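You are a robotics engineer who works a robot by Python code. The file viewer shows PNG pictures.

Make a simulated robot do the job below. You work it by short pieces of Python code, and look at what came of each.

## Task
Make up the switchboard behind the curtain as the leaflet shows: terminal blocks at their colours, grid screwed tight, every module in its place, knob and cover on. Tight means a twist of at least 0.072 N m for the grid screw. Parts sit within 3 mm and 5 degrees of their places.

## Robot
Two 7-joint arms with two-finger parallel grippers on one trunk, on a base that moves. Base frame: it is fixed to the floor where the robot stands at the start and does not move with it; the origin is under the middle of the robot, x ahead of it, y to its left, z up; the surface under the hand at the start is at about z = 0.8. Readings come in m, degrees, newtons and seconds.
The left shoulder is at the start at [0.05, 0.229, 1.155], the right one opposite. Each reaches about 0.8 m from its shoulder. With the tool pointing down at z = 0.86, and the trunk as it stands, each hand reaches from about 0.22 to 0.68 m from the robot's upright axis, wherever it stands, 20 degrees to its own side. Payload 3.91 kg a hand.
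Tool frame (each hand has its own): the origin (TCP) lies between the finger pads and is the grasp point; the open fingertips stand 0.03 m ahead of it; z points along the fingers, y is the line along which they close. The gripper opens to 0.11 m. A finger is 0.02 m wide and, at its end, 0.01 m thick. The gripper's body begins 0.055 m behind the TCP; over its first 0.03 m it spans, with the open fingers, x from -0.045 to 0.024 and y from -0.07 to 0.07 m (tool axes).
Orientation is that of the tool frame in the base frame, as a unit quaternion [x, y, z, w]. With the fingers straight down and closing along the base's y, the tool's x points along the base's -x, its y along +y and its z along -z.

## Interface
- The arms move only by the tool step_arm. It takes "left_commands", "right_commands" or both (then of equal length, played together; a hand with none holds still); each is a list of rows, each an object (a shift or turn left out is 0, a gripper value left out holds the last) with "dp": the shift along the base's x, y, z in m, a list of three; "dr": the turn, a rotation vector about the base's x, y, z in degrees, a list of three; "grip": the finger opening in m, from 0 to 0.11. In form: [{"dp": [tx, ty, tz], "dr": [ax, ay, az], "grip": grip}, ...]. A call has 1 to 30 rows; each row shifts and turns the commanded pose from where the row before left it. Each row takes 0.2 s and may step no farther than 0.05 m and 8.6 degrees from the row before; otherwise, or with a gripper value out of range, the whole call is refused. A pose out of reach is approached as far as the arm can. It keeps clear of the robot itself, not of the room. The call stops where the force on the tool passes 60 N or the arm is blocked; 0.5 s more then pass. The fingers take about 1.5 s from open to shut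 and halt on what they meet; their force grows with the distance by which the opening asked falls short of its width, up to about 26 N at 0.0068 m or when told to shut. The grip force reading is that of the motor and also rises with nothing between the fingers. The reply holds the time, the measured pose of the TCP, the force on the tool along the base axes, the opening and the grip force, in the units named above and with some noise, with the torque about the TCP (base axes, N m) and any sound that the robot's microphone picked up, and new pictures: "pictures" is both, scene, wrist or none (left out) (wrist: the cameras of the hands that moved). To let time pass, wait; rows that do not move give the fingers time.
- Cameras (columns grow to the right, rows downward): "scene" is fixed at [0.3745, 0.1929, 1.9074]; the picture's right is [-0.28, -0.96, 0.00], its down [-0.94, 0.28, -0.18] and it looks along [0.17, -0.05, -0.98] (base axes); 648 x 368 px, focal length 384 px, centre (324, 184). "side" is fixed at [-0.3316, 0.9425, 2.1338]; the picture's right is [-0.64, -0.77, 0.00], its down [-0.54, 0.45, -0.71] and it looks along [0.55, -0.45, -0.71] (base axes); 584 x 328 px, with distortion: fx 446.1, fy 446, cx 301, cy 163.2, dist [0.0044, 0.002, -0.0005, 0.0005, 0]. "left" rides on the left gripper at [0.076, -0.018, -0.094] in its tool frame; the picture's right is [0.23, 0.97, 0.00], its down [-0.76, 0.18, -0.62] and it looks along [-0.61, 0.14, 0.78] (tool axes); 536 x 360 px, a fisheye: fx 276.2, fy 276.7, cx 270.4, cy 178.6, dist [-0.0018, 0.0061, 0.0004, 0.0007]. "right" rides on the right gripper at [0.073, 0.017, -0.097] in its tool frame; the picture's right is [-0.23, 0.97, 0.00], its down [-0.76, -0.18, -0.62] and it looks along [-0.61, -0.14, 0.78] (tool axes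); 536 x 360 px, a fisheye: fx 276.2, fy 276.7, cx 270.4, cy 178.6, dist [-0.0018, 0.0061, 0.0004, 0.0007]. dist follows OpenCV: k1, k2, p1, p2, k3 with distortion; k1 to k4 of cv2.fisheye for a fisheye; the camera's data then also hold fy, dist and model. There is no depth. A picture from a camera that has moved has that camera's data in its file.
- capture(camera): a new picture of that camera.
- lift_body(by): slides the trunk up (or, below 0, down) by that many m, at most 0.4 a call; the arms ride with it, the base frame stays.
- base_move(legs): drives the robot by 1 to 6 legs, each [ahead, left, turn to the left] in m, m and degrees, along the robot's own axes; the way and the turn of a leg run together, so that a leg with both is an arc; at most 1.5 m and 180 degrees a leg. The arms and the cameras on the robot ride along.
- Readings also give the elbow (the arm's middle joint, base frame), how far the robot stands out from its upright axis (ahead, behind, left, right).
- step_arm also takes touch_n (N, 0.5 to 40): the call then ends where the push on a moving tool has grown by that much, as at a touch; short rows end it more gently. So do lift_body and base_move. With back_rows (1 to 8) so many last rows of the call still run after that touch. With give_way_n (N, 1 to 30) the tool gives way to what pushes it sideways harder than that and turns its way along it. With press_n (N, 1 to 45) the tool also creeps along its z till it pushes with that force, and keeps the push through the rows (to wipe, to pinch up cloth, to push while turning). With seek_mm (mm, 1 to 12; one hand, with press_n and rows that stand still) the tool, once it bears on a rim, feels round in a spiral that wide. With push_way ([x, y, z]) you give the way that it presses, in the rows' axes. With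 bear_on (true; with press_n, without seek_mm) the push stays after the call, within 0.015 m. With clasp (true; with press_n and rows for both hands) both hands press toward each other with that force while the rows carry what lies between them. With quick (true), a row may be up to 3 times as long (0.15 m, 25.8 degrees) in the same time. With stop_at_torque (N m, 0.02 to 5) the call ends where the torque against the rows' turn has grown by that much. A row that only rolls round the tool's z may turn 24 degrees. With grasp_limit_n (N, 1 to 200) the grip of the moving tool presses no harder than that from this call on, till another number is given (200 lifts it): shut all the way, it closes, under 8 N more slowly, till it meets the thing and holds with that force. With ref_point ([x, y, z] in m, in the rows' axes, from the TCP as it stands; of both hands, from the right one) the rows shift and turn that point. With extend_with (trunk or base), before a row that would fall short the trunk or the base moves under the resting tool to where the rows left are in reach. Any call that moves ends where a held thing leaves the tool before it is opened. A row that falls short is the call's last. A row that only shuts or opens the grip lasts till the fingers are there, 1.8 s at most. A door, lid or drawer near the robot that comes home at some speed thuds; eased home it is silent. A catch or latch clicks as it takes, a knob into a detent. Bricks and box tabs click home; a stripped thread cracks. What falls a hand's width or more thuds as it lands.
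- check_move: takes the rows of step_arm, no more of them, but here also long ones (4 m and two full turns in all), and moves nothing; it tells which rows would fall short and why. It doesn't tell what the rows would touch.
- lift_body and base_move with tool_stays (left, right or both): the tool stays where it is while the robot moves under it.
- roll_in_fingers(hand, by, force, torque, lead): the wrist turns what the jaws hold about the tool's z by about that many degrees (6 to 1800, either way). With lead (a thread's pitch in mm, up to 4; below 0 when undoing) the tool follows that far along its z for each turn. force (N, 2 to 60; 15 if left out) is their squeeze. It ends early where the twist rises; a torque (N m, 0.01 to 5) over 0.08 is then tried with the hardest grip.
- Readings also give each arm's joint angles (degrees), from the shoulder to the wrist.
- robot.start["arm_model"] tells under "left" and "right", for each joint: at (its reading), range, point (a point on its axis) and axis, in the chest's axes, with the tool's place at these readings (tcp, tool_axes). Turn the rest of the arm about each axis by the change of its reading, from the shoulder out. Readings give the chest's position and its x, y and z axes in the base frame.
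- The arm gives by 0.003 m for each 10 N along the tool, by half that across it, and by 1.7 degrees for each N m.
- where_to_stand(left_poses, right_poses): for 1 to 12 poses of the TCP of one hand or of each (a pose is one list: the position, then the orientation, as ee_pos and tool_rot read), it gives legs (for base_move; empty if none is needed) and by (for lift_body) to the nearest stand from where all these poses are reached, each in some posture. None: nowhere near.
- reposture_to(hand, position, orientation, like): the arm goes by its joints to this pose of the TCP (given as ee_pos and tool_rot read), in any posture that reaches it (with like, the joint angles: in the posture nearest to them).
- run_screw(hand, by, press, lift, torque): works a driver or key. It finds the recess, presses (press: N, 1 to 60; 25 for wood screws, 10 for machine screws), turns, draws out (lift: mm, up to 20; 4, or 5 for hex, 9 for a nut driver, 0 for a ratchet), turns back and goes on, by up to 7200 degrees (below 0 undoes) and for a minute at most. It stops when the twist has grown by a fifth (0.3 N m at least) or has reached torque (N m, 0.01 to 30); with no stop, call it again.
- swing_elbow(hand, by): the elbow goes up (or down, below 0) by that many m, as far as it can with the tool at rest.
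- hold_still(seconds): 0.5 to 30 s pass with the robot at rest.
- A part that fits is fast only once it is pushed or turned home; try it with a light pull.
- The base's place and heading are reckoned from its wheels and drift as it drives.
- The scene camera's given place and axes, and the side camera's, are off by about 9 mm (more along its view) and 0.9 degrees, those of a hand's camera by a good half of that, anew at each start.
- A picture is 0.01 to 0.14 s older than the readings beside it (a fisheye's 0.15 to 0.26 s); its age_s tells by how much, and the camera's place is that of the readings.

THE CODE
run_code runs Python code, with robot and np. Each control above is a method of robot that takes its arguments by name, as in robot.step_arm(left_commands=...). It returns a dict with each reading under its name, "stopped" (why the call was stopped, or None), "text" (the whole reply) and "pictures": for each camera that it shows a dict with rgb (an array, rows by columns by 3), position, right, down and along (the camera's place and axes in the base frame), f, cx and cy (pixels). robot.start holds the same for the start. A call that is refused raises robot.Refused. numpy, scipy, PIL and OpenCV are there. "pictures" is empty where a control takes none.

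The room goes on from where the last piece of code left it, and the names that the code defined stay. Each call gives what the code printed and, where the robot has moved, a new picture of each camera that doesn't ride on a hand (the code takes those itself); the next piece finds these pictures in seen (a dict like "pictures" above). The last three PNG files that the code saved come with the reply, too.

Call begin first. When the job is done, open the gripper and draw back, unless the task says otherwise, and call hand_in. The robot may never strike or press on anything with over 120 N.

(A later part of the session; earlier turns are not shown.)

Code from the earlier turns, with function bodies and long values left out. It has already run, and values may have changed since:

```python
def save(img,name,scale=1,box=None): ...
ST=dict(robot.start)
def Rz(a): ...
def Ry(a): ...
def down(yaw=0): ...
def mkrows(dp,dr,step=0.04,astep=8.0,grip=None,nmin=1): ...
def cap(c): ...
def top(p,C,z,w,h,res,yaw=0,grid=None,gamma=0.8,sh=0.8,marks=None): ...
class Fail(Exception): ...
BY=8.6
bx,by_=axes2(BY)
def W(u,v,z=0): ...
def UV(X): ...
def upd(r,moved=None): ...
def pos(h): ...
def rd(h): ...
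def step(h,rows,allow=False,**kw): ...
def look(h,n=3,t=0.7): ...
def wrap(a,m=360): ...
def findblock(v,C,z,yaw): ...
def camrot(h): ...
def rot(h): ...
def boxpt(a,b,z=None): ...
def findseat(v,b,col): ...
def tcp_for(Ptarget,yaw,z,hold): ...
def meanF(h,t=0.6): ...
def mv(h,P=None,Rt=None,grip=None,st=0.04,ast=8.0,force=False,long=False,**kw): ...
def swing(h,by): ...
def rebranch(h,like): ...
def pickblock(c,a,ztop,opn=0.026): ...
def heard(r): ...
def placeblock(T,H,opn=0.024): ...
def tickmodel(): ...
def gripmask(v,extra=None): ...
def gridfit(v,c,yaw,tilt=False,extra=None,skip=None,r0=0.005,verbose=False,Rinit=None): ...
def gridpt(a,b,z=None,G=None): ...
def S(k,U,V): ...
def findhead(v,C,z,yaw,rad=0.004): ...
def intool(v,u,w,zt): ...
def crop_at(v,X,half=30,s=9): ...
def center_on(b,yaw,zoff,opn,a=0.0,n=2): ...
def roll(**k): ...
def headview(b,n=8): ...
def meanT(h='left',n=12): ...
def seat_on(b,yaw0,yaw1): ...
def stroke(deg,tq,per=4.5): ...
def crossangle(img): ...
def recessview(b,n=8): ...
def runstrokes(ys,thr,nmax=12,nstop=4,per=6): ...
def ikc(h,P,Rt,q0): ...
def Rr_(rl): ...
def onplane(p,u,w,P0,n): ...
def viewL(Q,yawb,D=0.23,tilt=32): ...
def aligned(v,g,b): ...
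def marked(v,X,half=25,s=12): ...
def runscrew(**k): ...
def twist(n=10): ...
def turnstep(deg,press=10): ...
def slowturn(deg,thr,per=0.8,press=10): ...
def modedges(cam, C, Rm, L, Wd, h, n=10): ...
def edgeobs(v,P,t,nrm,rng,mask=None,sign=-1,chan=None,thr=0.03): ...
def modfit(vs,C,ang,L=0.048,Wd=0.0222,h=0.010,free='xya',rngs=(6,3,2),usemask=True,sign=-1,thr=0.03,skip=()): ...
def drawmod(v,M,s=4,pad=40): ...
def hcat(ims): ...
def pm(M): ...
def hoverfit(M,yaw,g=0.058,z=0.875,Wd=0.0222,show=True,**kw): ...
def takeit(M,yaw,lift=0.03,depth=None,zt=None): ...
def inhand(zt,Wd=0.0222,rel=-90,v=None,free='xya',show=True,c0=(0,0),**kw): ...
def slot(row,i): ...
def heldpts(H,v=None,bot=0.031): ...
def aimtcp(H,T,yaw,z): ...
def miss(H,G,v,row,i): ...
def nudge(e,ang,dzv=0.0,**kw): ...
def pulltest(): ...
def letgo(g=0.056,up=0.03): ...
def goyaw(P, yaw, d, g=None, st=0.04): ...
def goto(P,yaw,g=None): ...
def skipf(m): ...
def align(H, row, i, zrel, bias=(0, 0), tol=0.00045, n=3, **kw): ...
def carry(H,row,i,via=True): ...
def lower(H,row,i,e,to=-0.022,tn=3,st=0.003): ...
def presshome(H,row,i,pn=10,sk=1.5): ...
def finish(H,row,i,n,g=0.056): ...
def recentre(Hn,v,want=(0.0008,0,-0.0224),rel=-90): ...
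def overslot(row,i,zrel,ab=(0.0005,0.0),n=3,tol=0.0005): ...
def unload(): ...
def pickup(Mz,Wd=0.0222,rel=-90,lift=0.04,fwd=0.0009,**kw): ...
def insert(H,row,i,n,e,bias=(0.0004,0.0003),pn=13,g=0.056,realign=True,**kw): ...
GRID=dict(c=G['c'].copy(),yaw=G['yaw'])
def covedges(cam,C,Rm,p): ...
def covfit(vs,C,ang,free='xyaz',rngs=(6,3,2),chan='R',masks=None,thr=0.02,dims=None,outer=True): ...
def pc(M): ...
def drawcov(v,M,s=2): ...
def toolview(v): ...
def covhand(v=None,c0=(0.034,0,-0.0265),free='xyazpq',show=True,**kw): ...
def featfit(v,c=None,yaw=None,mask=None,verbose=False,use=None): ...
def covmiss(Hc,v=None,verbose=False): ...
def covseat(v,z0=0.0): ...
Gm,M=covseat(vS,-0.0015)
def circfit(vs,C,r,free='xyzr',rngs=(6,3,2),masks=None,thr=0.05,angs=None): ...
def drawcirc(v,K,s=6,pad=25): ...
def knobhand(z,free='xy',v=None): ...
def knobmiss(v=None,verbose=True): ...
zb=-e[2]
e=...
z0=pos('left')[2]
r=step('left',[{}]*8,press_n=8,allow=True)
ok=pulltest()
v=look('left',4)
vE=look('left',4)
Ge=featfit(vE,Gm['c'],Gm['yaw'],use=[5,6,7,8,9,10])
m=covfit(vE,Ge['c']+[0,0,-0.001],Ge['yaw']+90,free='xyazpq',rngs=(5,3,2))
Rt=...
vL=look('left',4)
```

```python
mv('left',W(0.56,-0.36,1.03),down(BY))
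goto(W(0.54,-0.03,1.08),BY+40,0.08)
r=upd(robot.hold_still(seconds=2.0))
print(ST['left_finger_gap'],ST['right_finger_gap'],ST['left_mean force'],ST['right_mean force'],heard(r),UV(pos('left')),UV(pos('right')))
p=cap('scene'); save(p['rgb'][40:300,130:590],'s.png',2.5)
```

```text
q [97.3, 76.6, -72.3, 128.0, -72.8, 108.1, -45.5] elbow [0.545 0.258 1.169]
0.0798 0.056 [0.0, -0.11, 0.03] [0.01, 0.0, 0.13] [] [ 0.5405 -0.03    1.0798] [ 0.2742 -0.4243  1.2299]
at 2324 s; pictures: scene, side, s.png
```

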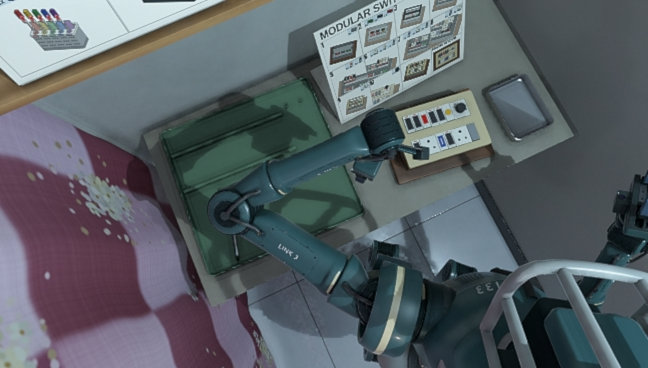

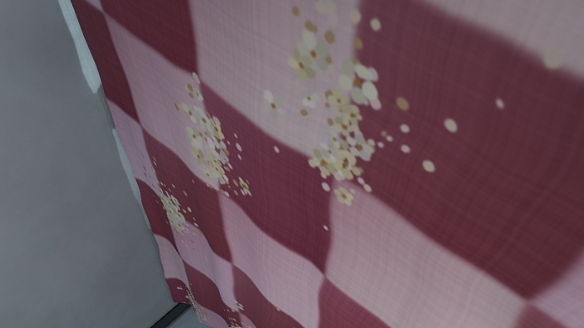

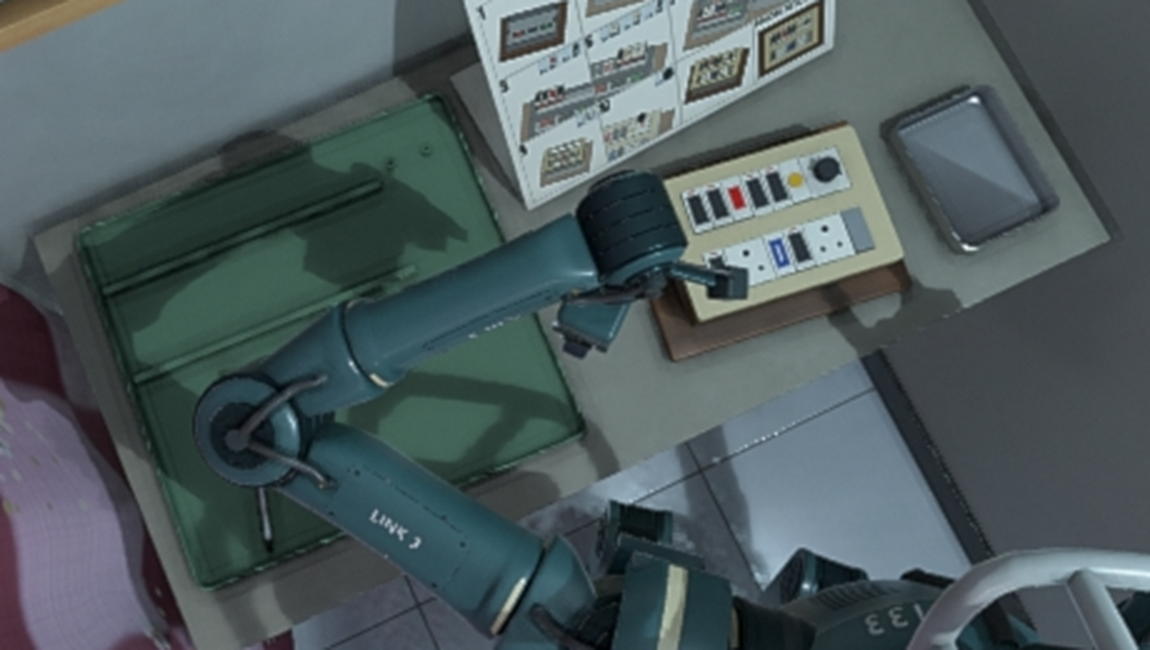

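Request:
hand_in()

```text
Handed in.
```

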